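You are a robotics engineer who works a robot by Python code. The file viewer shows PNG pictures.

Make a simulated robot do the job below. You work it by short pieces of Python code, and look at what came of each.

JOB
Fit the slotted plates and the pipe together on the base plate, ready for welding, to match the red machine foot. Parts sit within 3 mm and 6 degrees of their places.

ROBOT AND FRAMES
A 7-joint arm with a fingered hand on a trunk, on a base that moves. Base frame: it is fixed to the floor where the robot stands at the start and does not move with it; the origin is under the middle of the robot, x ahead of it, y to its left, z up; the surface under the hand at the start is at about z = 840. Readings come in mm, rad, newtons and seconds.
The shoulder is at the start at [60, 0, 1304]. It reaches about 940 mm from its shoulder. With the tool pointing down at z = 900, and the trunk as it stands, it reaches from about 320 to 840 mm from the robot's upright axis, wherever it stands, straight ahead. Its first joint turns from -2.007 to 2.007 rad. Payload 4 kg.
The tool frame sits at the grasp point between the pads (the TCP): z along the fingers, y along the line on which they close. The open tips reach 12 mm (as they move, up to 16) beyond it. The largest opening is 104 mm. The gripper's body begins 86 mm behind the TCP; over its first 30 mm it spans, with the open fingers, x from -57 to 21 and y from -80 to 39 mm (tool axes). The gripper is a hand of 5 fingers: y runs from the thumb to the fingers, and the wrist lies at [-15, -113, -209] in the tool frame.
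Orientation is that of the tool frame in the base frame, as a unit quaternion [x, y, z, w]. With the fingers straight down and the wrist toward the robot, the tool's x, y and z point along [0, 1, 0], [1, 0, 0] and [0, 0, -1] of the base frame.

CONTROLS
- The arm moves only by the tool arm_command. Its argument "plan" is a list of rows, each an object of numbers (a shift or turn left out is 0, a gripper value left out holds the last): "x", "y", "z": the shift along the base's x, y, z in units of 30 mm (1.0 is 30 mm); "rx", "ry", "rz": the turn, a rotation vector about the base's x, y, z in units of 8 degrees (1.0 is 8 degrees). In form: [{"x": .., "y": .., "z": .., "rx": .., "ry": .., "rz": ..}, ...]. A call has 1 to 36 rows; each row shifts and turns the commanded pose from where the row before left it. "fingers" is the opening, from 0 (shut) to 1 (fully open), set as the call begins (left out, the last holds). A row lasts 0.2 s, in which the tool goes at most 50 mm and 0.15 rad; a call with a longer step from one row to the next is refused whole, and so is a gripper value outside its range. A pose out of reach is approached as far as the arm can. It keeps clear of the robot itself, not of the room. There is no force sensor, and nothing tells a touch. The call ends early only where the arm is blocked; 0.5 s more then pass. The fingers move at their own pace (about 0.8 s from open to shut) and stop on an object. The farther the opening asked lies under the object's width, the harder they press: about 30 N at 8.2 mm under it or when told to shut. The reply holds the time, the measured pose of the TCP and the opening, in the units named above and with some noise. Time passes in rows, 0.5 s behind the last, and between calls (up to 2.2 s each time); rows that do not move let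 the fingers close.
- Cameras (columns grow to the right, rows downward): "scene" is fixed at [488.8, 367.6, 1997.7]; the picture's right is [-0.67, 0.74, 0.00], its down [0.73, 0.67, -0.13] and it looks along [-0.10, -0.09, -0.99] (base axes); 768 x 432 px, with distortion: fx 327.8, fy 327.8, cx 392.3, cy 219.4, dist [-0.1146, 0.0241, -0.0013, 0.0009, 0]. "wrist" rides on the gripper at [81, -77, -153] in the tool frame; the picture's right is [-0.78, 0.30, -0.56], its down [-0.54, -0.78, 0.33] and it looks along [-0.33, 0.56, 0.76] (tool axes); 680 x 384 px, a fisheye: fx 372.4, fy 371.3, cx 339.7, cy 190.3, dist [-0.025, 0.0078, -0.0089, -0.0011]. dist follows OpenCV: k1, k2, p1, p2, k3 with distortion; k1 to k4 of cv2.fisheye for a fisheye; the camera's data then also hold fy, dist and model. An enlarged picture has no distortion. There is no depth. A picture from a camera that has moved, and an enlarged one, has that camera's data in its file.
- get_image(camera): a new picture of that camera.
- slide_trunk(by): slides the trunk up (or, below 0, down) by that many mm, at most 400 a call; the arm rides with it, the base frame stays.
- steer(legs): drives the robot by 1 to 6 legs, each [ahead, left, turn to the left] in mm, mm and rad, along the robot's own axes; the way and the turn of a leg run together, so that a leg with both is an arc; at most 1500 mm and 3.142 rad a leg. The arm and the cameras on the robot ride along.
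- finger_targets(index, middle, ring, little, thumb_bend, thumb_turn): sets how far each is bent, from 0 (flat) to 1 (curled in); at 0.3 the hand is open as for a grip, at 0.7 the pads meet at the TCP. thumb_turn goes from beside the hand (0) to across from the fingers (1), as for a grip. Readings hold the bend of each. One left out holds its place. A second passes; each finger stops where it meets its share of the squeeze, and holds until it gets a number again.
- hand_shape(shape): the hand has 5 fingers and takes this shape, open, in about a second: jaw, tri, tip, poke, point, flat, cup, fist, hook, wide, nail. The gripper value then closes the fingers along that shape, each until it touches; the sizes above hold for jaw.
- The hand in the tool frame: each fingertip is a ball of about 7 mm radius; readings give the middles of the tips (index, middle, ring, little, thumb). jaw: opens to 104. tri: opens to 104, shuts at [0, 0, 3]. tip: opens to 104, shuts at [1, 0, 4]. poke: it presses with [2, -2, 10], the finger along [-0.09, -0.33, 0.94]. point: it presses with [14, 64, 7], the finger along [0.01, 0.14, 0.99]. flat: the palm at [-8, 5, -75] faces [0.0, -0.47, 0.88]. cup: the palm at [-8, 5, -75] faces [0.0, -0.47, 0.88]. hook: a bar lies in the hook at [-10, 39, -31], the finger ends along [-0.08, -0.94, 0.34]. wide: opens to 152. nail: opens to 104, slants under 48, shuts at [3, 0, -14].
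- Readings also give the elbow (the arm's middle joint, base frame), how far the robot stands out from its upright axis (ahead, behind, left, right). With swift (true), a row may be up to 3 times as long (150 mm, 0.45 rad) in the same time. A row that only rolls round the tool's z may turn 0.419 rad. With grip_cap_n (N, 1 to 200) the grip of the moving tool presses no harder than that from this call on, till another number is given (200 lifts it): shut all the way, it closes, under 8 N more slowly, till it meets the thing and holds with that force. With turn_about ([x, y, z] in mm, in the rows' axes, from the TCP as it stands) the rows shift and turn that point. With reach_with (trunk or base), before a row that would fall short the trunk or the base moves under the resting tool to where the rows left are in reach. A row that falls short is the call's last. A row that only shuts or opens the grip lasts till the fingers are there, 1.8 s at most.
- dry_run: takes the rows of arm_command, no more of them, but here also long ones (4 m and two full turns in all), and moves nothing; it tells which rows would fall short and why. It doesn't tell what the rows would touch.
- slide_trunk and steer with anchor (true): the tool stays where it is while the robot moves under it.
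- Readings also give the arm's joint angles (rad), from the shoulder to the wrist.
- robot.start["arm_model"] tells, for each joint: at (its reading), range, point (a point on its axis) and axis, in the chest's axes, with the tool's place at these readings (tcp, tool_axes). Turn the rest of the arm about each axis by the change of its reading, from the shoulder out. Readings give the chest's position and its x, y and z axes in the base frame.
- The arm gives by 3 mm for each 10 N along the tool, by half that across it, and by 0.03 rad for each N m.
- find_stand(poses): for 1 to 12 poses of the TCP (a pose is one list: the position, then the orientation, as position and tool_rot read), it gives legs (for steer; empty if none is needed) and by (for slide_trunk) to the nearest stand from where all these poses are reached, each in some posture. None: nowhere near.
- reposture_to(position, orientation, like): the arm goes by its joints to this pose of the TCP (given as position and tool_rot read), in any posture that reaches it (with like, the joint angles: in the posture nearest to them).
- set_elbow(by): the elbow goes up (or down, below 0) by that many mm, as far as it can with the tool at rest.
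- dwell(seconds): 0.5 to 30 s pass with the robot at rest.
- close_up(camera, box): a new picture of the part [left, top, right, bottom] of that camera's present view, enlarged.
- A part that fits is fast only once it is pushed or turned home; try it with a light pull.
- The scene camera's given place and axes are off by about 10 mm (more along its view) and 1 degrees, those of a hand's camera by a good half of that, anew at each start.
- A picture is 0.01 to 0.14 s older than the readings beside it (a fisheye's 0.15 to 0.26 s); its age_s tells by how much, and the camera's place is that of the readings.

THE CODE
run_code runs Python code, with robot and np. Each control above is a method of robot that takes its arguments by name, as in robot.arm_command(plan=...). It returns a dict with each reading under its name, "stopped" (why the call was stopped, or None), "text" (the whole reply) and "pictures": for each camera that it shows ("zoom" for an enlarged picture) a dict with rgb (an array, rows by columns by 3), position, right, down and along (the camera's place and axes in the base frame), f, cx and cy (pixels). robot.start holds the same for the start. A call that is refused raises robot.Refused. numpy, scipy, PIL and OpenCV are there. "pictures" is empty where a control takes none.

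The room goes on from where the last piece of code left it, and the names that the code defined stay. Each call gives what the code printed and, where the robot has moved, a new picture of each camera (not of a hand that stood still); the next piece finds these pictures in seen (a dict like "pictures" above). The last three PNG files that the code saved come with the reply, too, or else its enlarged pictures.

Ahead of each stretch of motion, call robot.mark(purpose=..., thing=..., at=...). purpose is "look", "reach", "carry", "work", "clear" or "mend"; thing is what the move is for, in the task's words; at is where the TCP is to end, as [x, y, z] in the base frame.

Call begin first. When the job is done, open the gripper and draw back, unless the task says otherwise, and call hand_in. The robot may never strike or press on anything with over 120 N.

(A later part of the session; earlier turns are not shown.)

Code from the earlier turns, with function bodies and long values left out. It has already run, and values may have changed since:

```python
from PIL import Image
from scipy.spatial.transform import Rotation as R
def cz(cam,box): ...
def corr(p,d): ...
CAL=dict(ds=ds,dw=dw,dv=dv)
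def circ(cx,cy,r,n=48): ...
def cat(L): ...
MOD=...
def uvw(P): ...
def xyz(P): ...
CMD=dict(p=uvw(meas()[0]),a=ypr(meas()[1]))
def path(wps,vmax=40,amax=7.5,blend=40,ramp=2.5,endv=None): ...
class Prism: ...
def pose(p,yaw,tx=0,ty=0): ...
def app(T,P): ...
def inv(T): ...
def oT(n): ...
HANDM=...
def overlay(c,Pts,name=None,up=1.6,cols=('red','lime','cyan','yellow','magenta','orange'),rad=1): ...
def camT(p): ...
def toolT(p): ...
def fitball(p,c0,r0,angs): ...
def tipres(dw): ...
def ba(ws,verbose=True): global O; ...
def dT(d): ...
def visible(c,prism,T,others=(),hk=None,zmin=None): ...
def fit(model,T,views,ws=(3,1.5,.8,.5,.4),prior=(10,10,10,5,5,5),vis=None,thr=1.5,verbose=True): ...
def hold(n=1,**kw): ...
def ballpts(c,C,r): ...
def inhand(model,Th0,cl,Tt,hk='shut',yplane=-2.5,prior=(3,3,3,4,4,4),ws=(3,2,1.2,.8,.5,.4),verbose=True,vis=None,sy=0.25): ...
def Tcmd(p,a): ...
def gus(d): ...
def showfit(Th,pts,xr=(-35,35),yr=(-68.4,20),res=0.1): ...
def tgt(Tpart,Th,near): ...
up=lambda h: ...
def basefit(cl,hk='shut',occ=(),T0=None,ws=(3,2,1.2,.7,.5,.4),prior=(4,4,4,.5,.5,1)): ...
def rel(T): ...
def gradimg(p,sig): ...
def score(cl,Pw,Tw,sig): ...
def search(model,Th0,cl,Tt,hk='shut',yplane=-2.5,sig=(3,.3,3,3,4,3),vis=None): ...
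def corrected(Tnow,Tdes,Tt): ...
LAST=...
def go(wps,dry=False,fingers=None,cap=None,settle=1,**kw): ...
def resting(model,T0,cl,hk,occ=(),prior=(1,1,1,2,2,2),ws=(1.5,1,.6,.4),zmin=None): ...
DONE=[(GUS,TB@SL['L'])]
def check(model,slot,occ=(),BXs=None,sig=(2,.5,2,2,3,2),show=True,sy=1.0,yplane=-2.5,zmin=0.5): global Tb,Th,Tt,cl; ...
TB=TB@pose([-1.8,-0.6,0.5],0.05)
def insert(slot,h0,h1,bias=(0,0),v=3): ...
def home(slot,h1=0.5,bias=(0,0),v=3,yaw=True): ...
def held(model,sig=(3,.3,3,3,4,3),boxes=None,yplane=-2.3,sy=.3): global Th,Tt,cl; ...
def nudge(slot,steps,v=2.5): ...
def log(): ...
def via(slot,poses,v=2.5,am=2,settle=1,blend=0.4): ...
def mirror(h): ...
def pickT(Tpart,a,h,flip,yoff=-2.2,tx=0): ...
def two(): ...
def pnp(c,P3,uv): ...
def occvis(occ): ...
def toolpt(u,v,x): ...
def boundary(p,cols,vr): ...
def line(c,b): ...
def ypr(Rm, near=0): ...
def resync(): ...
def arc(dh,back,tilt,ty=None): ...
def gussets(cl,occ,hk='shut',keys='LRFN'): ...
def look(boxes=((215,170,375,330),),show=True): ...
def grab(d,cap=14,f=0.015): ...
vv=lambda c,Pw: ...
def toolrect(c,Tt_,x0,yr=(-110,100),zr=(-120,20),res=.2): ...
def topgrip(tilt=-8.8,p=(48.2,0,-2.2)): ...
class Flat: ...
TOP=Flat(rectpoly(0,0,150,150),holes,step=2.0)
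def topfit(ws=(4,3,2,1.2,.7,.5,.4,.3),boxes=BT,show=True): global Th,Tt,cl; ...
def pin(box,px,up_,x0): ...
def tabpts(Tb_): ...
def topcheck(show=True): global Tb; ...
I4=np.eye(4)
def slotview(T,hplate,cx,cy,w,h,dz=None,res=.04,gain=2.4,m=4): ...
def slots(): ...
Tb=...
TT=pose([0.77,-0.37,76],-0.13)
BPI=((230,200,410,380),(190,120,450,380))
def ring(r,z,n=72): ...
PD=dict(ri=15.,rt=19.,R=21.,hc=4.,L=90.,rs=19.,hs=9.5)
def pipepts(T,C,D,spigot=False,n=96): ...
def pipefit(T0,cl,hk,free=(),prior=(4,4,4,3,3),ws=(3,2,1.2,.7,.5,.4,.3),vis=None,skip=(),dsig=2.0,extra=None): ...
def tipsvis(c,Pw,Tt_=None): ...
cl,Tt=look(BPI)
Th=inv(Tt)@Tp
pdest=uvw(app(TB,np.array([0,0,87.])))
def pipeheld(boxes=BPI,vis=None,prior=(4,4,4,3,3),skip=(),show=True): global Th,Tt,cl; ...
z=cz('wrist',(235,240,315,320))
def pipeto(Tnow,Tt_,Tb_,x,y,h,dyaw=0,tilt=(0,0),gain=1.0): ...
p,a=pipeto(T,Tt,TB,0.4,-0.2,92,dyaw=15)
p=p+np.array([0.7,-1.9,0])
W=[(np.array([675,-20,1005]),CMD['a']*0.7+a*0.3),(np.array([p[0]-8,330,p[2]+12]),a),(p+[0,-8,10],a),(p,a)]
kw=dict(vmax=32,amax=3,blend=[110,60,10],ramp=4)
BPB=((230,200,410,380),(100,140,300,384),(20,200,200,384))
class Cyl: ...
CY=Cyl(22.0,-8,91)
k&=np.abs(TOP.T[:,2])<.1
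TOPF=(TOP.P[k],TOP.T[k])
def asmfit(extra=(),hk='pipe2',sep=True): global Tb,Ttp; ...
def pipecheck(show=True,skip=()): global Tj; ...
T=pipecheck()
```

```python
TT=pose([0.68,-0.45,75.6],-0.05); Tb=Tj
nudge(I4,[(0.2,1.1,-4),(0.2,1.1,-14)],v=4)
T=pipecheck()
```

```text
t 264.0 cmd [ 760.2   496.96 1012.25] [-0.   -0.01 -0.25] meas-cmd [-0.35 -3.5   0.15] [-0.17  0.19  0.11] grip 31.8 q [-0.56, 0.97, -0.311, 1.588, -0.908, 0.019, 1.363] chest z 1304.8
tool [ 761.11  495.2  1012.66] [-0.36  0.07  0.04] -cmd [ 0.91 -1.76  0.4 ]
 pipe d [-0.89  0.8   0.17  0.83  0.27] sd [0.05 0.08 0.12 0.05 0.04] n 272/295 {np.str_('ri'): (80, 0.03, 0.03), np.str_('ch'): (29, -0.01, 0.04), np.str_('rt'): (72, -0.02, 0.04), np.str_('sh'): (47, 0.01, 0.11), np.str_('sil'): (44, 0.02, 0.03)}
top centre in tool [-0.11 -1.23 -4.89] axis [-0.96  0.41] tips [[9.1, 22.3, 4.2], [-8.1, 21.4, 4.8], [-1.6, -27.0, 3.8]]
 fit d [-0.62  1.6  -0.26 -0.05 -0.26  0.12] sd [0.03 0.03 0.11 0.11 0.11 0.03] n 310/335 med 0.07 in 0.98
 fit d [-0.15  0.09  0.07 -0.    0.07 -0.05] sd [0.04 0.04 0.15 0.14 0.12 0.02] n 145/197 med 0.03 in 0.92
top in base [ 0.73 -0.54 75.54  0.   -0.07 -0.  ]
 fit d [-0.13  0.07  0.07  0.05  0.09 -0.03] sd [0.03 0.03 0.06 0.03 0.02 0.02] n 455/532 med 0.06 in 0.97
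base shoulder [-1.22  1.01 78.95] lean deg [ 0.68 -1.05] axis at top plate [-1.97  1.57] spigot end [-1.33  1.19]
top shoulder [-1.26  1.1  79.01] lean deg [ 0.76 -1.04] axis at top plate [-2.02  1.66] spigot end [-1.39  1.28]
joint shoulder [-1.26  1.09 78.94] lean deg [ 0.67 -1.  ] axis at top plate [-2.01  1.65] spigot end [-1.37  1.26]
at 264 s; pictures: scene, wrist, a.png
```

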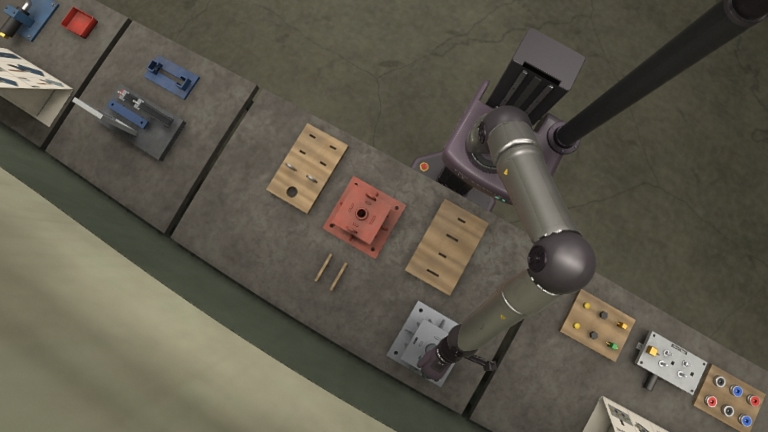

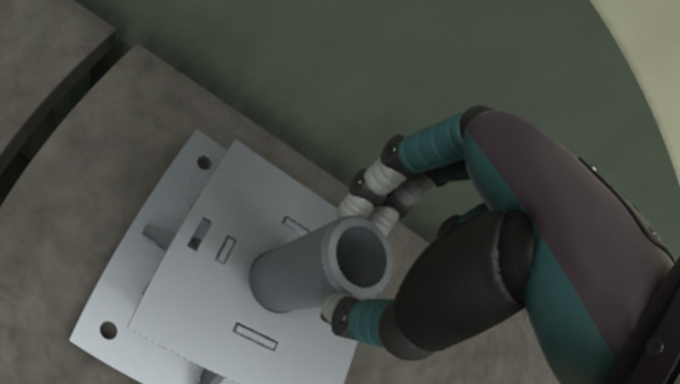

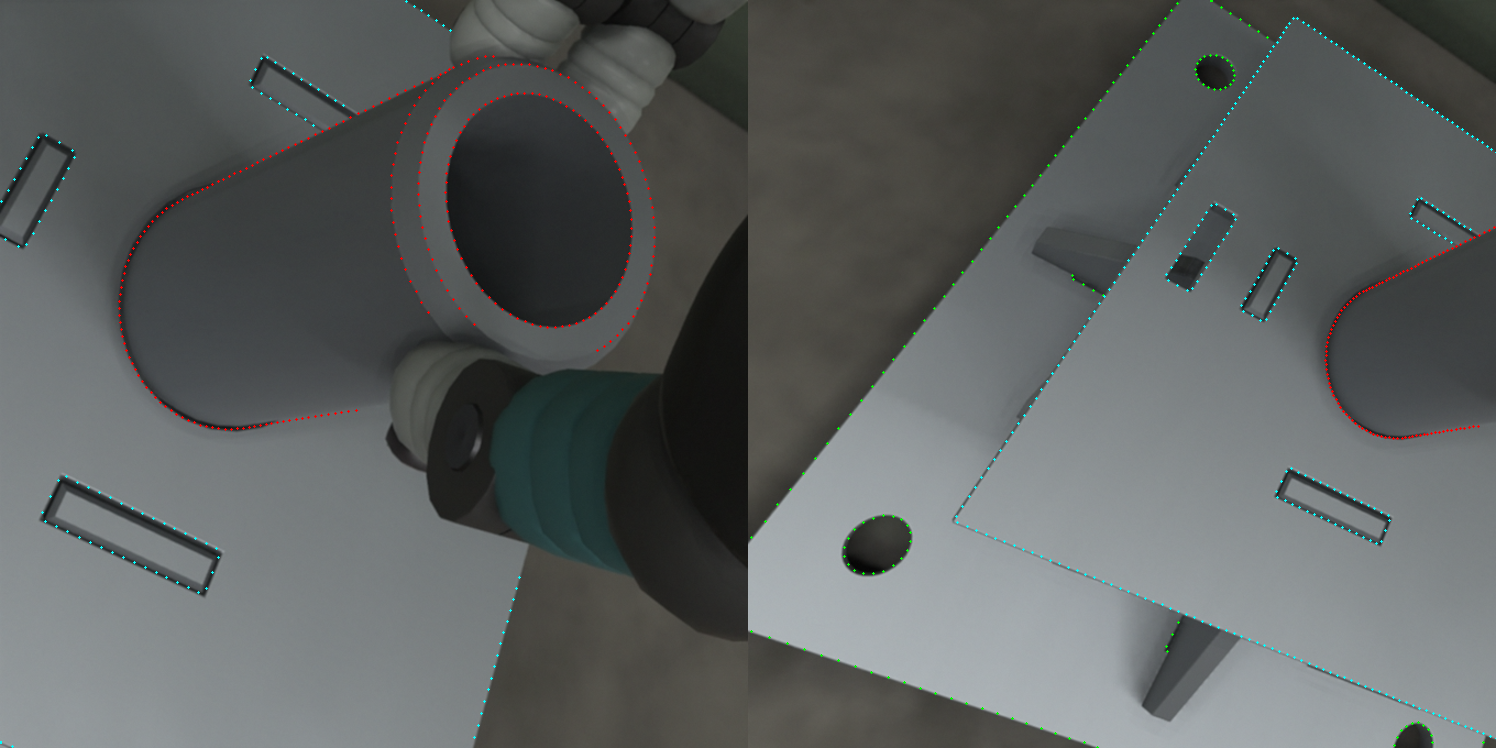

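```python
T=pipecheck(skip=('sh',),show=False)
z=corr(cz('wrist',(238,238,318,318)),CAL['dw']); z['rgb']=np.clip(z['rgb']*2.2,0,255).astype('uint8')
hp=app(Ttp,ring(22,0,60)[0])
Image.fromarray(np.hstack([overlay(z,[],up=1.2),overlay(z,[pipefit.pts,app(T,ring(20.93,0,60)[0]),hp],up=1.2)])).save('a.png')
```

```text
tool [ 761.11  495.2  1012.66] [-0.36  0.07  0.04] -cmd [ 0.91 -1.76  0.4 ]
 pipe d [ 0.34 -0.51 -0.63 -0.39 -0.46] sd [0.06 0.1  0.13 0.1  0.06] n 235/245 {np.str_('rt'): (73, -0.01, 0.02), np.str_('ri'): (80, 0.02, 0.02), np.str_('ch'): (29, -0.03, 0.03), np.str_('sil'): (53, 0.01, 0.02)}
top centre in tool [-0.46 -0.87 -4.25] axis [-0.7  -0.13] tips [[9.1, 22.3, 4.2], [-8.1, 21.4, 4.8], [-1.6, -27.0, 3.8]]
 fit d [-0.62  1.6  -0.34 -0.12 -0.34  0.11] sd [0.03 0.03 0.1  0.11 0.1  0.03] n 325/350 med 0.08 in 1.00
 fit d [-0.25  0.18  0.16  0.04  0.12 -0.04] sd [0.04 0.04 0.15 0.14 0.12 0.02] n 144/197 med 0.03 in 0.93
top in base [ 0.78 -0.58 75.44 -0.04 -0.12 -0.01]
 fit d [-0.23  0.17  0.14  0.11  0.16 -0.03] sd [0.03 0.02 0.06 0.03 0.02 0.02] n 466/544 med 0.06 in 0.97
base shoulder [ 0.06  0.21 78.27] lean deg [ 0.17 -0.82] axis at top plate [-0.64  0.74] spigot end [0.03 0.35]
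top shoulder [-0.04  0.34 78.43] lean deg [ 0.28 -0.86] axis at top plate [-0.74  0.88] spigot end [-0.08  0.49]
joint shoulder [-0.02  0.33 78.3 ] lean deg [ 0.12 -0.75] axis at top plate [-0.72  0.85] spigot end [-0.04  0.46]
at 264 s; pictures: a.png
```

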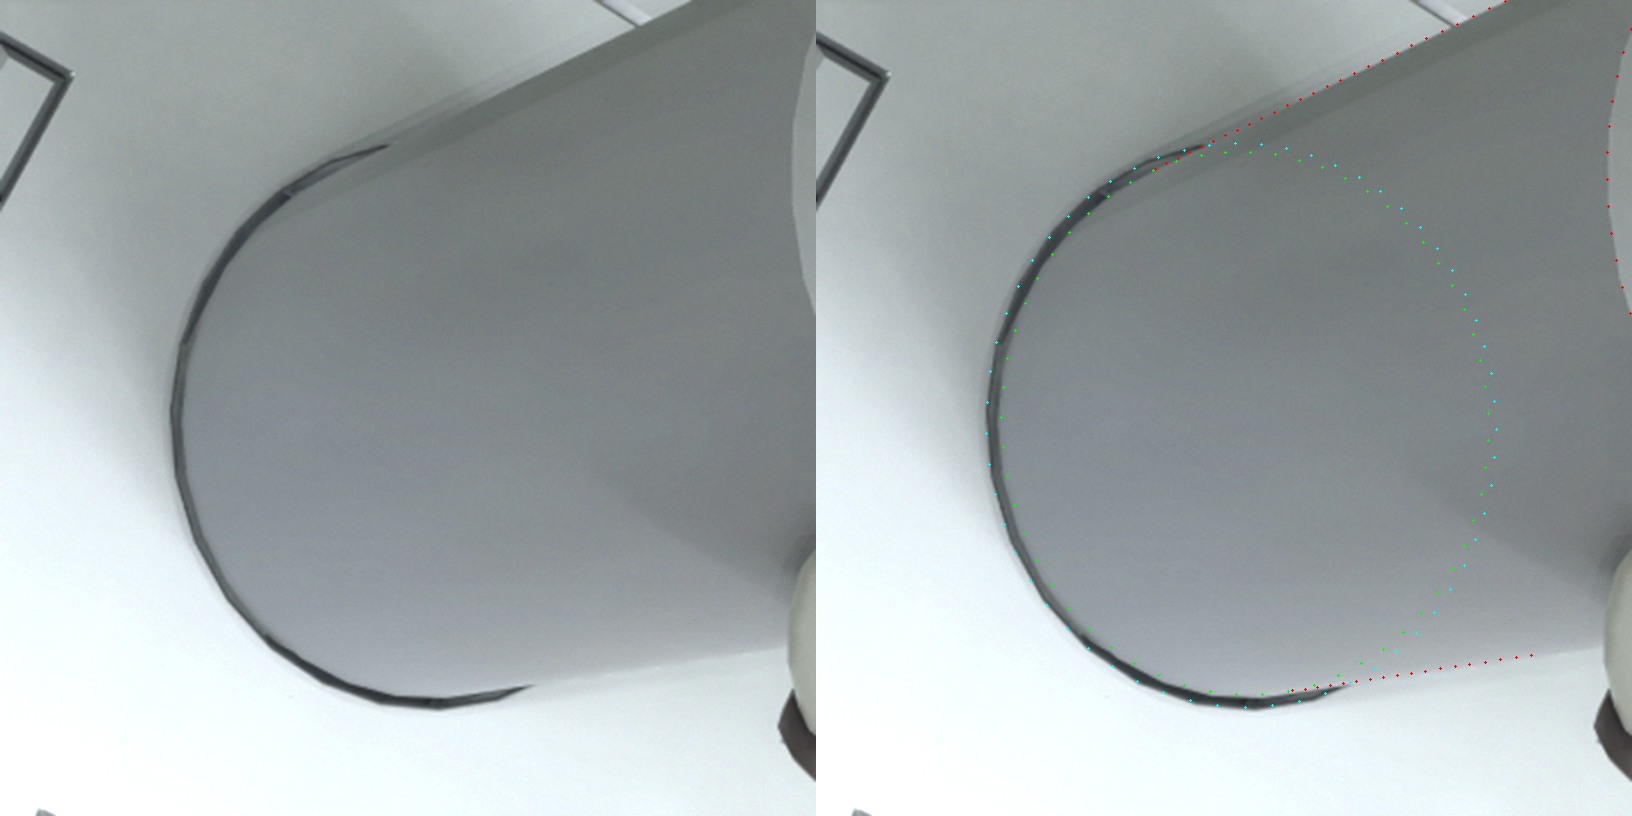

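```python
W=[pipeto(T,Tt,Tj,0.65,-0.45,h,tilt=(0.25,-0.35)) for h in (77.3,66)]; print(W,CMD)
go(W,vmax=2.5,amax=0.4,ramp=1.2,blend=0.4)
T=pipecheck(skip=('sh',),show=False)
def gap():
    z=corr(cz('wrist',(238,225,338,325)),CAL['dw']); z['rgb']=np.clip(z['rgb']*2.2,0,255).astype('uint8')
    Image.fromarray(np.hstack([overlay(z,[pipefit.pts],up=1.1),overlay(cl[0],[pipefit.pts,asmfit.t],up=1.1)])).save('a.png')
gap()
```

```text
[(array([ 761.07,  496.76, 1011.26]), array([ 0.  ,  0.13, -0.65])), (array([761.1 , 496.76, 999.96]), array([ 0.  ,  0.13, -0.65]))] {'p': array([ 760.2 ,  496.96, 1012.25]), 'a': array([-0.  , -0.01, -0.25])}
t 265.7 cmd [761.1  496.76 999.96] [ 0.    0.13 -0.65] meas-cmd [ 1.86 -2.26  0.04] [-0.26 -0.15  0.07] grip 32.1 q [-0.593, 1.011, -0.354, 1.576, -0.887, -0.005, 1.377] chest z 1304.8
tool [ 764.02  495.36 1000.87] [-0.25 -0.14 -0.55] -cmd [ 2.92 -1.4   0.9 ]
 pipe d [ 0.1   0.38  0.08 -0.64  0.27] sd [0.06 0.1  0.13 0.1  0.07] n 227/238 {np.str_('rt'): (74, -0.01, 0.02), np.str_('ri'): (80, 0.02, 0.02), np.str_('ch'): (28, -0.02, 0.03), np.str_('sil'): (45, -0.01, 0.03)}
top centre in tool [ 0.06 -0.86 -4.34] axis [-0.01 -0.03] tips [[9.1, 22.3, 4.2], [-8.1, 21.4, 4.8], [0.0, -27.9, 2.3]]
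 fit d [ 0.65  0.99 -0.17 -0.21 -0.36  0.22] sd [0.03 0.03 0.1  0.11 0.11 0.03] n 321/359 med 0.07 in 1.00
 fit d [-0.24  0.15  0.15  0.01  0.11 -0.06] sd [0.05 0.03 0.21 0.16 0.13 0.02] n 138/198 med 0.03 in 0.91
top in base [ 0.78 -0.58 75.45 -0.01 -0.11  0.01]
 fit d [-0.22  0.13  0.1   0.08  0.15 -0.04] sd [0.03 0.03 0.06 0.03 0.02 0.02] n 460/557 med 0.06 in 0.97
base shoulder [ 1.83 -0.38 66.4 ] lean deg [0.07 0.33] axis at top plate [1.16 0.1 ] spigot end [ 1.82 -0.44]
top shoulder [ 1.72 -0.25 66.54] lean deg [0.18 0.32] axis at top plate [1.06 0.24] spigot end [ 1.69 -0.3 ]
joint shoulder [ 1.76 -0.28 66.45] lean deg [0.03 0.4 ] axis at top plate [1.09 0.22] spigot end [ 1.76 -0.35]
at 266 s; pictures: scene, wrist, a.png
```

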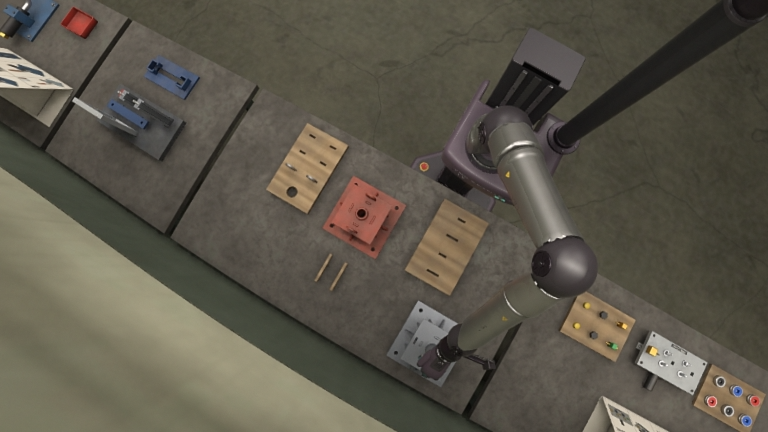

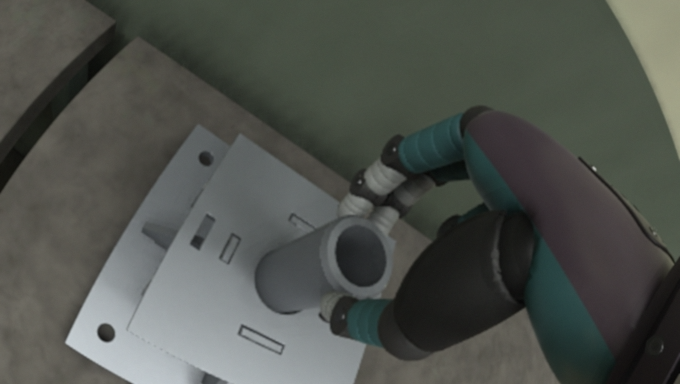

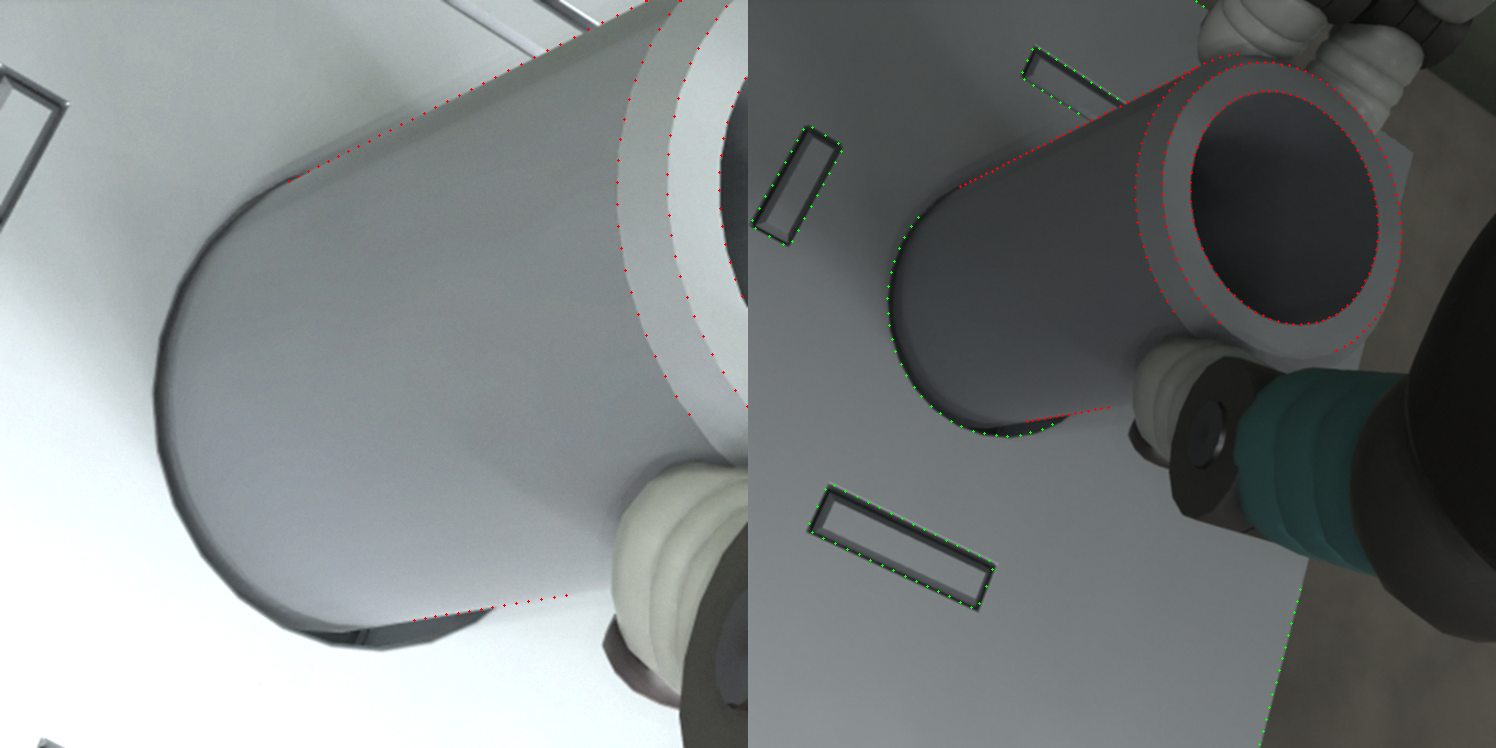

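```python
nudge(I4,[(-1.2,-0.5,-6),(-1.4,-0.5,-53.5)],v=8)
T=pipecheck(skip=('sh',),show=False); gap()
```

```text
t 267.8 cmd [759.92 496.08 946.46] [ 0.    0.13 -0.65] meas-cmd [ 0.91 -1.92  0.74] [-0.26 -0.    0.25] grip 32.1 q [-0.686, 1.178, -0.489, 1.529, -0.824, -0.12, 1.459] chest z 1304.5
tool [761.66 492.97 947.52] [-0.33 -0.01 -0.64] -cmd [ 1.74 -3.11  1.07]
 pipe d [-0.01  0.15  0.01  0.7  -0.22] sd [0.11 0.17 0.22 0.18 0.2 ] n 181/199 {np.str_('rt'): (61, -0.01, 0.02), np.str_('ri'): (80, 0.02, 0.02), np.str_('ch'): (29, -0.01, 0.02), np.str_('sil'): (11, 0.01, 0.03)}
top centre in tool [ 0.07 -0.91 -4.35] axis [-0.75 -0.06] tips [[9.1, 22.3, 4.2], [-8.1, 21.4, 4.8], [0.0, -27.9, 2.3]]
 fit d [ 0.31 -0.53  0.35 -0.09  0.15  0.07] sd [0.04 0.04 0.17 0.17 0.35 0.04] n 218/332 med 0.06 in 0.98
 fit d [ 0.73 -0.09  0.28 -0.12 -0.13 -0.  ] sd [0.09 0.06 0.4  0.26 0.2  0.04] n 92/194 med 0.03 in 0.97
top in base [ 0.12 -0.53 75.32  0.12  0.13 -0.05]
 fit d [ 0.62 -0.09  0.22 -0.07 -0.47 -0.02] sd [0.04 0.03 0.12 0.03 0.03 0.03] n 308/525 med 0.06 in 0.96
base shoulder [-0.94  0.   12.42] lean deg [-0.09 -0.32] axis at top plate [-1.72  0.12] spigot end [-0.93  0.06]
top shoulder [-0.24 -0.06 12.69] lean deg [-0.22 -0.2 ] axis at top plate [-1.16  0.19] spigot end [-0.21 -0.02]
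joint shoulder [-0.76  0.02 12.48] lean deg [ 0.25 -0.27] axis at top plate [-1.17  0.18] spigot end [-0.8   0.06]
at 268 s; pictures: scene, wrist, a.png
```

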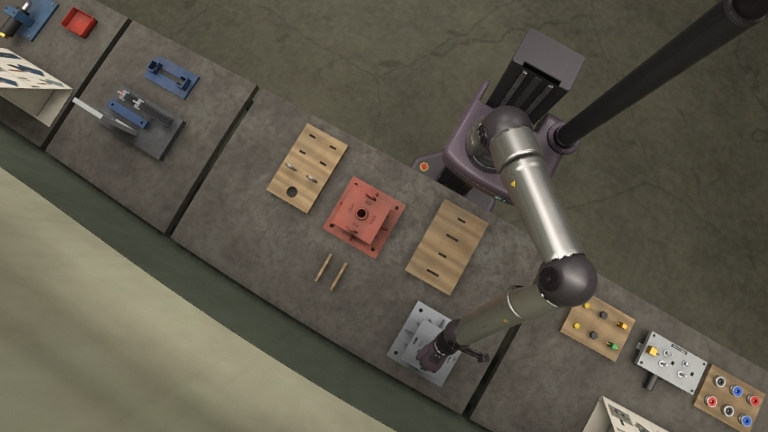

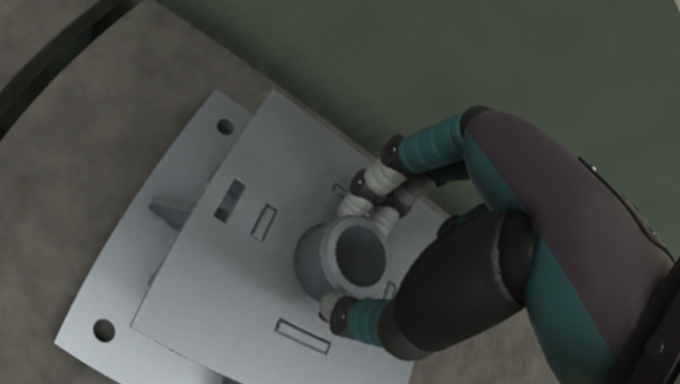

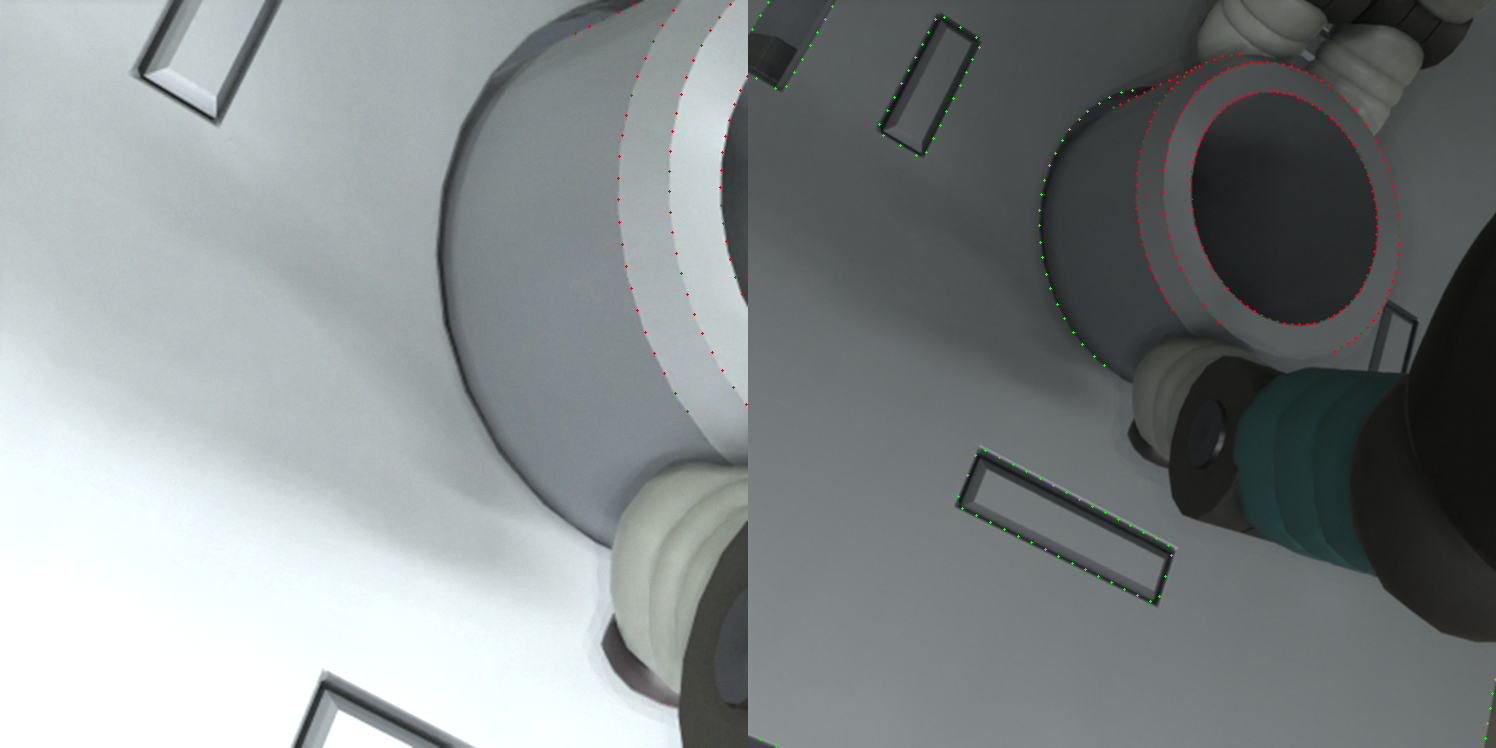

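```python
BPB=((270,190,410,330),(170,70,330,230),(30,230,190,384),(120,160,300,340),(230,270,430,384))
T=pipecheck(skip=('sh',),show=False)
Image.fromarray(np.hstack([overlay(c,[pipefit.pts,asmfit.b,asmfit.t],up=0.9) for c in cl[:3]])).save('a.png')
```

```text
tool [761.66 492.97 947.52] [-0.33 -0.01 -0.64] -cmd [ 1.74 -3.11  1.07]
 pipe d [-0.04  0.03  0.04  0.02 -0.  ] sd [0.11 0.17 0.21 0.18 0.2 ] n 181/199 {np.str_('rt'): (62, -0.0, 0.02), np.str_('ri'): (80, 0.01, 0.02), np.str_('ch'): (28, -0.01, 0.02), np.str_('sil'): (11, 0.01, 0.02)}
top centre in tool [ 0.08 -0.96 -4.39] axis [-0.76 -0.06] tips [[9.1, 22.3, 4.2], [-8.1, 21.4, 4.8], [0.0, -27.9, 2.3]]
 fit d [ 0.31 -0.53  0.57 -0.08 -0.24  0.09] sd [0.03 0.03 0.07 0.1  0.11 0.03] n 275/331 med 0.04 in 0.97
 fit d [ 0.16 -0.1  -0.04 -0.1   0.11 -0.03] sd [0.07 0.04 0.36 0.23 0.12 0.03] n 129/194 med 0.04 in 0.94
top in base [ 0.37 -0.48 75.64  0.1  -0.11 -0.02]
 fit d [ 0.09 -0.11 -0.04 -0.09 -0.06 -0.03] sd [0.03 0.03 0.05 0.03 0.03 0.02] n 404/525 med 0.06 in 0.97
base shoulder [-0.9   0.06 12.57] lean deg [ 0.05 -0.31] axis at top plate [-1.52  0.19] spigot end [-0.91  0.11]
top shoulder [-0.72 -0.02 12.53] lean deg [ 0.17 -0.21] axis at top plate [-1.22  0.21] spigot end [-0.75  0.02]
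joint shoulder [-0.8   0.07 12.57] lean deg [ 0.23 -0.3 ] axis at top plate [-1.23  0.21] spigot end [-0.83  0.12]
at 268 s; pictures: a.png
```

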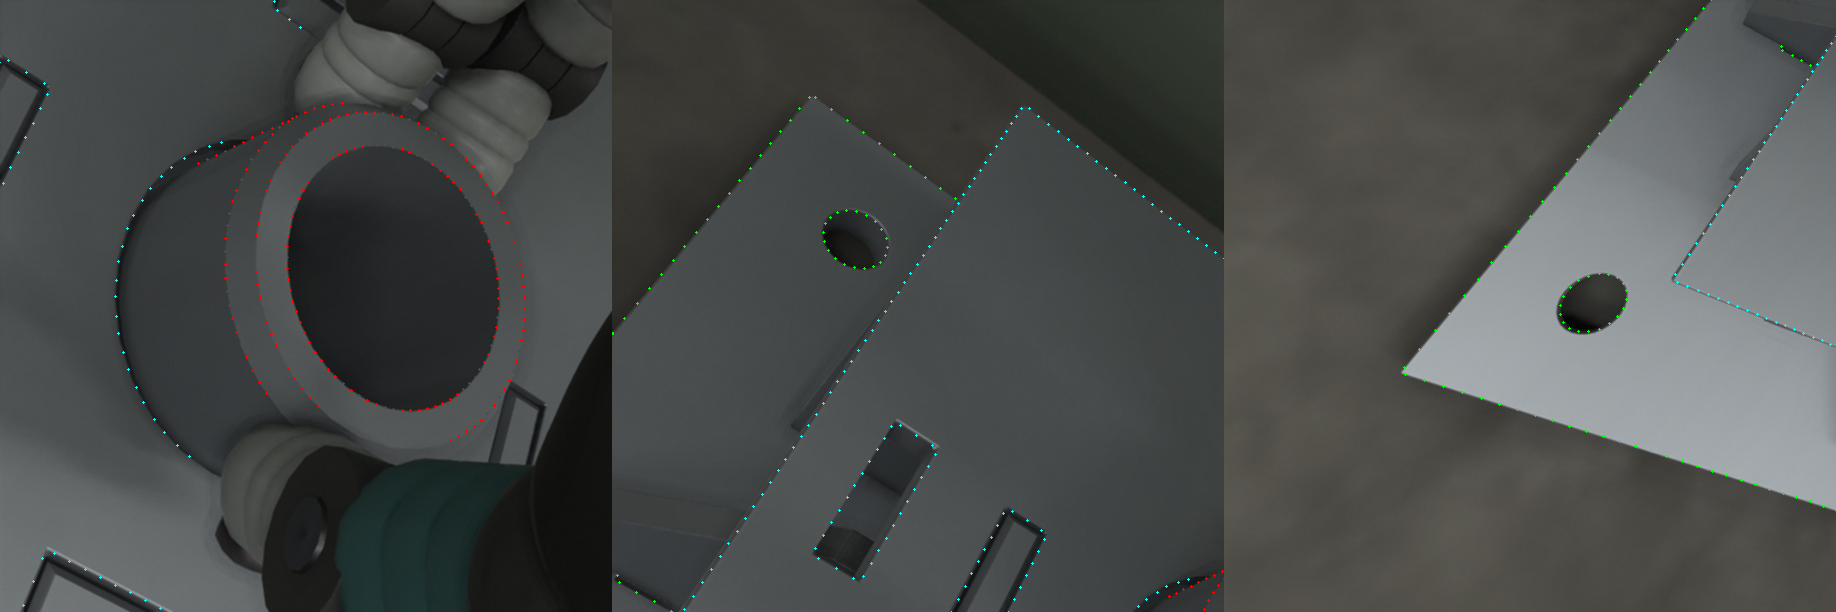

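```python
nudge(I4,[(0.8,0.25,-1.2),(0.8,0.25,-6.5)],v=2)
T=pipecheck(skip=('sh',),show=False)
Image.fromarray(np.hstack([overlay(c,[pipefit.pts,asmfit.b,asmfit.t],up=0.9) for c in cl[:2]])).save('a.png')
```

```text
t 269.1 cmd [760.74 496.3  939.96] [ 0.    0.13 -0.65] meas-cmd [ 1.23 -2.09  0.84] [-0.26 -0.    0.25] grip 32.1 q [-0.688, 1.199, -0.494, 1.515, -0.815, -0.124, 1.461] chest z 1304.5
tool [762.82 493.18 940.75] [-0.33  0.05 -0.72] -cmd [ 2.08 -3.12  0.8 ]
 pipe d [ 0.01 -0.03 -0.02 -0.18  0.01] sd [0.11 0.18 0.22 0.19 0.21] n 183/196 {np.str_('rt'): (66, -0.0, 0.02), np.str_('ri'): (80, 0.02, 0.02), np.str_('ch'): (29, -0.01, 0.02), np.str_('sil'): (8, -0.0, 0.01)}
top centre in tool [ 0.09 -0.95 -4.37] axis [-0.59 -0.09] tips [[9.1, 22.3, 4.2], [-8.1, 21.4, 4.8], [0.0, -27.9, 2.3]]
 fit d [ 0.1  -0.68  0.37 -0.15 -0.11  0.09] sd [0.03 0.03 0.07 0.1  0.11 0.03] n 247/309 med 0.03 in 0.98
 fit d [ 0.17 -0.12 -0.04 -0.12  0.1  -0.03] sd [0.07 0.04 0.35 0.23 0.11 0.03] n 129/194 med 0.04 in 0.93
top in base [ 0.37 -0.49 75.64  0.12 -0.1  -0.02]
 fit d [ 0.1  -0.13 -0.05 -0.1  -0.07 -0.03] sd [0.03 0.03 0.06 0.03 0.03 0.02] n 375/504 med 0.05 in 0.97
base shoulder [0.56 0.15 5.97] lean deg [-0.04 -0.14] axis at top plate [-0.17  0.44] spigot end [0.56 0.17]
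top shoulder [0.74 0.04 5.93] lean deg [ 0.06 -0.02] axis at top plate [0.13 0.47] spigot end [0.73 0.05]
joint shoulder [0.64 0.16 5.98] lean deg [ 0.13 -0.12] axis at top plate [0.12 0.47] spigot end [0.62 0.18]
at 269 s; pictures: scene, wrist, a.png
```

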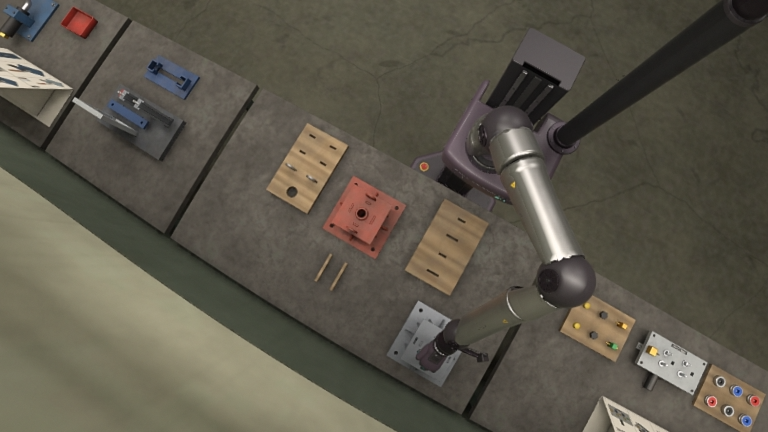

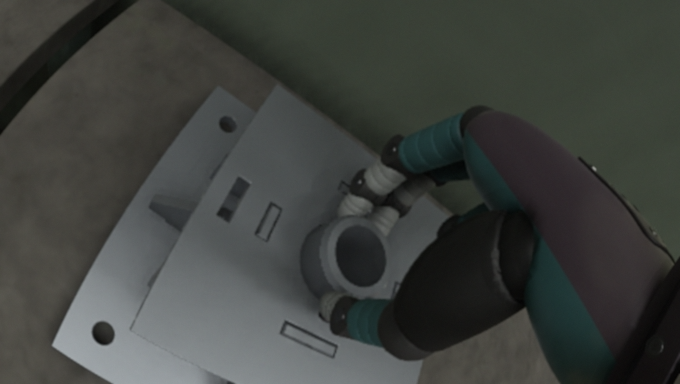

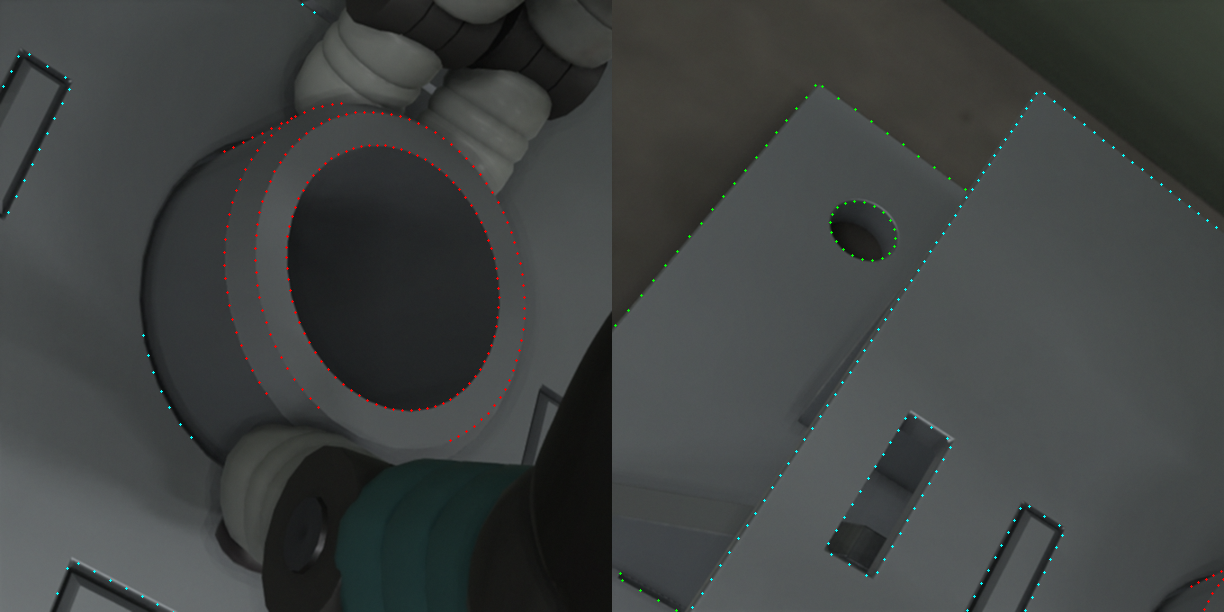

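```python
nudge(I4,[(-0.2,0,-4.0)],v=2)
T=pipecheck(skip=('sh',),show=False)
h=rel(inv(Tj)@T)[2]
if h<3.2:
    robot.mark(purpose='clear',thing='pipe',at=[float(v) for v in xyz(CMD['p']+[0,0,50])])
    hold(2,fingers=0.52)
    T=pipecheck(skip=('sh',),show=False)
Image.fromarray(np.hstack([overlay(c,[pipefit.pts,asmfit.b,asmfit.t],up=0.9) for c in cl[:2]])).save('a.png')
```

```text
t 270.0 cmd [760.54 496.28 935.96] [ 0.    0.13 -0.65] meas-cmd [ 0.86 -1.43  2.14] [-0.26 -0.25  0.31] grip 32.0 q [-0.696, 1.211, -0.504, 1.511, -0.801, -0.133, 1.461] chest z 1304.6
tool [762.23 494.51 937.58] [-0.27 -0.12 -0.57] -cmd [ 1.69 -1.77  1.62]
 pipe d [-0.08 -0.04 -0.01 -0.29  0.15] sd [0.11 0.18 0.22 0.19 0.21] n 187/193 {np.str_('rt'): (72, -0.01, 0.02), np.str_('ri'): (80, 0.02, 0.02), np.str_('ch'): (29, -0.01, 0.02), np.str_('sil'): (6, -0.01, 0.01)}
top centre in tool [ 0.08 -1.01 -4.37] axis [-0.26 -0.02] tips [[9.1, 22.3, 4.2], [-8.1, 21.4, 4.8], [0.0, -27.9, 2.3]]
 fit d [-0.38  0.1   0.07 -0.06 -0.22  0.17] sd [0.03 0.03 0.07 0.1  0.12 0.03] n 245/305 med 0.04 in 1.00
 fit d [ 0.13 -0.12 -0.09 -0.09  0.11 -0.03] sd [0.07 0.04 0.36 0.23 0.11 0.03] n 128/197 med 0.04 in 0.95
top in base [ 0.4  -0.45 75.69  0.09 -0.11 -0.02]
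 fit d [ 0.07 -0.12 -0.04 -0.09 -0.05 -0.03] sd [0.03 0.03 0.06 0.03 0.03 0.02] n 373/502 med 0.05 in 0.98
base shoulder [0.42 0.3  3.14] lean deg [-0.04  0.16] axis at top plate [-0.3   0.94] spigot end [0.43 0.27]
top shoulder [0.56 0.18 3.05] lean deg [0.07 0.25] axis at top plate [-0.03  0.94] spigot end [0.55 0.14]
joint shoulder [0.49 0.3  3.09] lean deg [0.13 0.16] axis at top plate [-0.04  0.94] spigot end [0.47 0.28]
t 271.7 cmd [760.54 496.28 935.96] [ 0.    0.13 -0.65] meas-cmd [ 0.46 -0.93  1.64] [-0.26 -0.08  0.16] grip 56.5 q [-0.695, 1.211, -0.499, 1.51, -0.805, -0.131, 1.461] chest z 1303.1
tool [761.85 494.97 937.09] [-0.22 -0.03 -0.6 ] -cmd [ 1.31 -1.31  1.13]
 pipe d [ 0.24 -1.12 -1.46  0.36  0.11] sd [0.12 0.19 0.23 0.2  0.22] n 178/192 {np.str_('rt'): (63, 0.0, 0.02), np.str_('ri'): (80, 0.01, 0.02), np.str_('ch'): (30, -0.0, 0.02), np.str_('sil'): (5, 0.01, 0.01)}
top centre in tool [-0.99 -0.46 -2.91] axis [-0.58  0.18] tips [[9.3, 35.3, 3.9], [-9.5, 36.7, 3.4], [0.5, -34.7, 3.4]]
 fit d [-0.17 -0.12  0.21 -0.14 -0.12  0.16] sd [0.03 0.03 0.07 0.11 0.12 0.03] n 244/310 med 0.04 in 0.99
 fit d [ 0.04 -0.08 -0.06 -0.08  0.15 -0.03] sd [0.07 0.04 0.36 0.23 0.11 0.03] n 128/197 med 0.04 in 0.95
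top in base [ 0.44 -0.48 75.66  0.08 -0.15 -0.02]
 fit d [-0.   -0.09 -0.03 -0.07 -0.   -0.03] sd [0.03 0.03 0.06 0.03 0.03 0.02] n 364/499 med 0.06 in 0.97
base shoulder [0.15 0.43 1.03] lean deg [ 0.11 -0.21] axis at top plate [-0.39  0.62] spigot end [0.13 0.46]
top shoulder [0.19 0.34 0.97] lean deg [ 0.27 -0.12] axis at top plate [-0.15  0.64] spigot end [0.15 0.36]
joint shoulder [0.2  0.43 1.  ] lean deg [ 0.27 -0.19] axis at top plate [-0.15  0.64] spigot end [0.15 0.46]
at 272 s; pictures: scene, wrist, a.png
```

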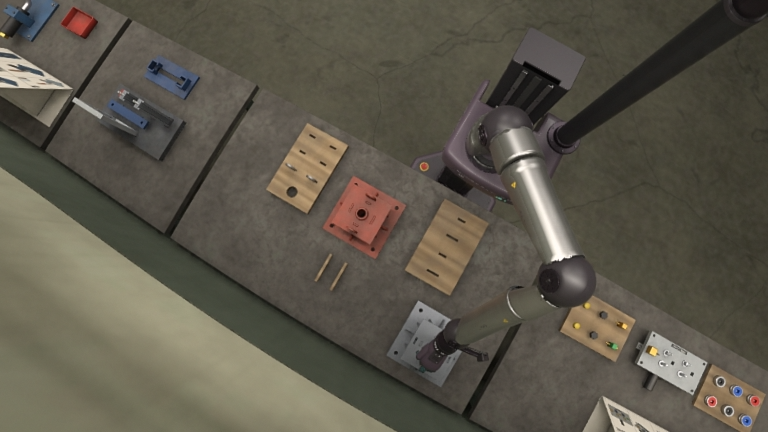

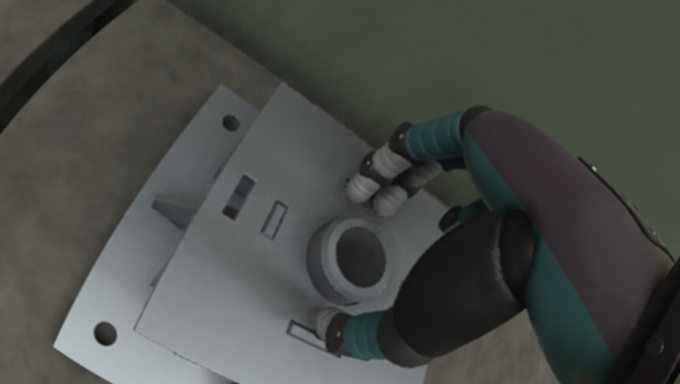

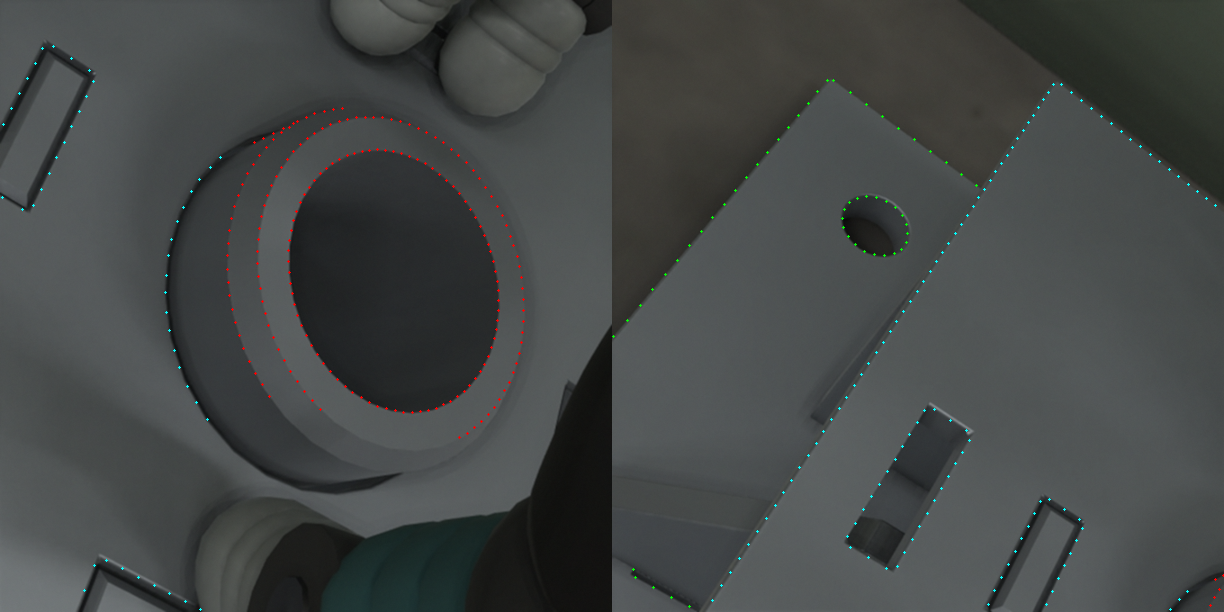

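```python
TT=pose([0.42,-0.47,75.65],-0.03); DONE[8]=(TOP,TB@TT); PIPE=(Cyl(21.3,0,91.5),TB@pose([0.4,0.1,0],0)); DONE.append(PIPE)
def lugpoly(b=18.5,n=13,hn=14,R_=18,hc=28,w=11,d=5.2,h0=0):
    a0=np.arcsin((hn-hc)/R_); a=np.linspace(a0,np.pi/2,14)
    half=[[w,-d],[w,0],[b,0]]+([[b,h0]] if h0 else [])+[[R_*np.cos(t),hc+R_*np.sin(t)] for t in a]
    return np.array(half+[[-x,h] for x,h in half[-2::-1]])
LUG=Prism(lugpoly(),6,[circ(0,28,9.5,24)],step=1.5)
LA=[oT('rA')@pose([30,s*45,0],90) for s in (1,-1)]
def lugpick(Tl,h=13,tx=-2.5):
    best=None
    for flip in (0,1):
        Th_=pickT(None,0,h,flip,yoff=-1.8,tx=tx); p,a=tgt(Tl,Th_,0)
        if abs(a[0])<45: return Th_,p,a
ThL,pl,al=lugpick(LA[0]); print(pl,al)
off=np.array([0.5,-2.5,-0.5])
p0=CMD['p'].copy()
W=[(p0+[0,0,60],CMD['a']),(np.array([590,70,1010]),al),(pl-off+[6,14,112],al),(pl-off+[0,0,15],al)]
kw=dict(blend=[32,120,55])
Q=path(W,**kw); print(Q[:,:3].round(0).tolist())
go(W,dry=True,**kw)
```

```text
[ 466.61 -152.72  869.26] [-0.22 -2.5   0.  ]
[[761.0, 496.0, 947.0], [760.0, 496.0, 974.0], [750.0, 469.0, 997.0], [735.0, 432.0, 998.0], [720.0, 396.0, 999.0], [705.0, 359.0, 1000.0], [691.0, 322.0, 1002.0], [676.0, 285.0, 1003.0], [661.0, 248.0, 1004.0], [647.0, 211.0, 1005.0], [632.0, 174.0, 1007.0], [616.0, 138.0, 1007.0], [600.0, 101.0, 1007.0], [583.0, 66.0, 1005.0], [565.0, 30.0, 1003.0], [547.0, -5.0, 999.0], [528.0, -39.0, 995.0], [508.0, -73.0, 990.0], [489.0, -107.0, 983.0], [474.0, -134.0, 960.0], [468.0, -145.0, 922.0], [467.0, -149.0, 896.0], [466.0, -150.0, 885.0]]
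24 every row is in reach
fingertips at the last pose, as now bent (base frame): [[523.0, -28.0, 882.0], [528.0, -46.0, 883.0], [486.0, -71.0, 940.0], [487.0, -82.0, 946.0], [455.0, -52.0, 880.0]]
at 272 s; pictures: scene, wrist
```

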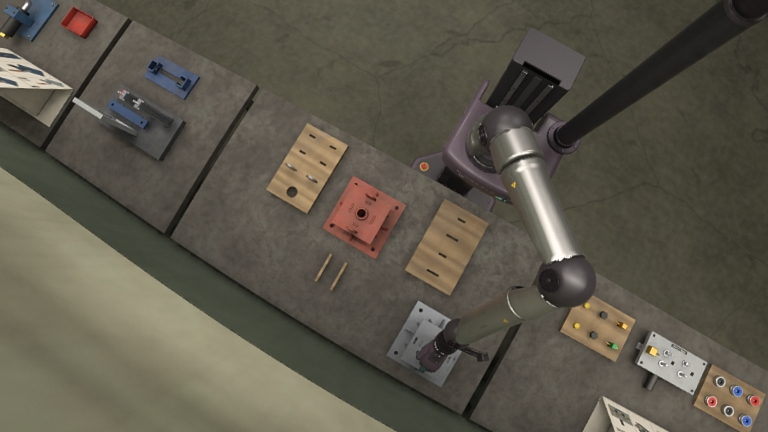

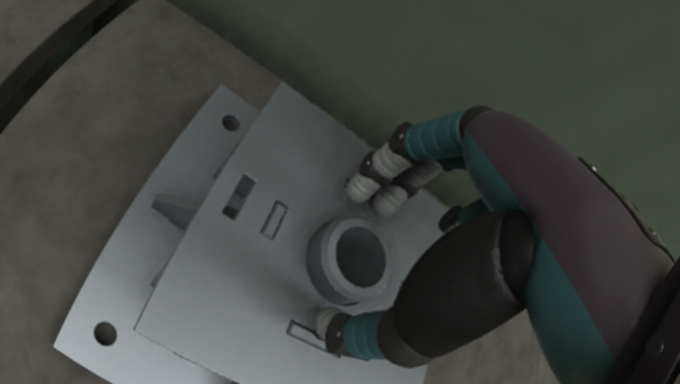

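```python
ThL,pl,al=lugpick(LA[0],h=16)
W=[(p0+[0,0,60],CMD['a']),(np.array([590,70,1010]),al),(pl-off+[6,14,110],al),(pl-off+[0,0,14],al)]
robot.mark(purpose='reach',thing='lug plate',at=[float(v) for v in xyz(pl)])
go(W,**kw)
BL=((280,200,430,350),(200,150,430,380))
cl,Tt=look(BL)
Image.fromarray(np.hstack([overlay(cl[0],[app(LA[0],LUG.P)[~LUG.blocks(app(inv(LA[0]),cl[0]['position']),LUG.P)]],up=1.2),overlay(cl[1],[],up=1.2)])).save('a.png')
```

```text
t 277.7 cmd [ 466.11 -150.22  886.76] [-0.22 -2.5   0.  ] meas-cmd [ 0.45 -2.19  0.84] [-0.36  0.03  0.23] grip 54.5 q [0.702, 1.578, -0.909, 1.328, -1.093, -1.304, 0.873] chest z 1303.1
tool [ 468.47 -151.69  886.  ] [-0.61 -2.54  0.03] -cmd [ 2.37 -1.47 -0.76]
at 278 s; pictures: scene, wrist, a.png
```

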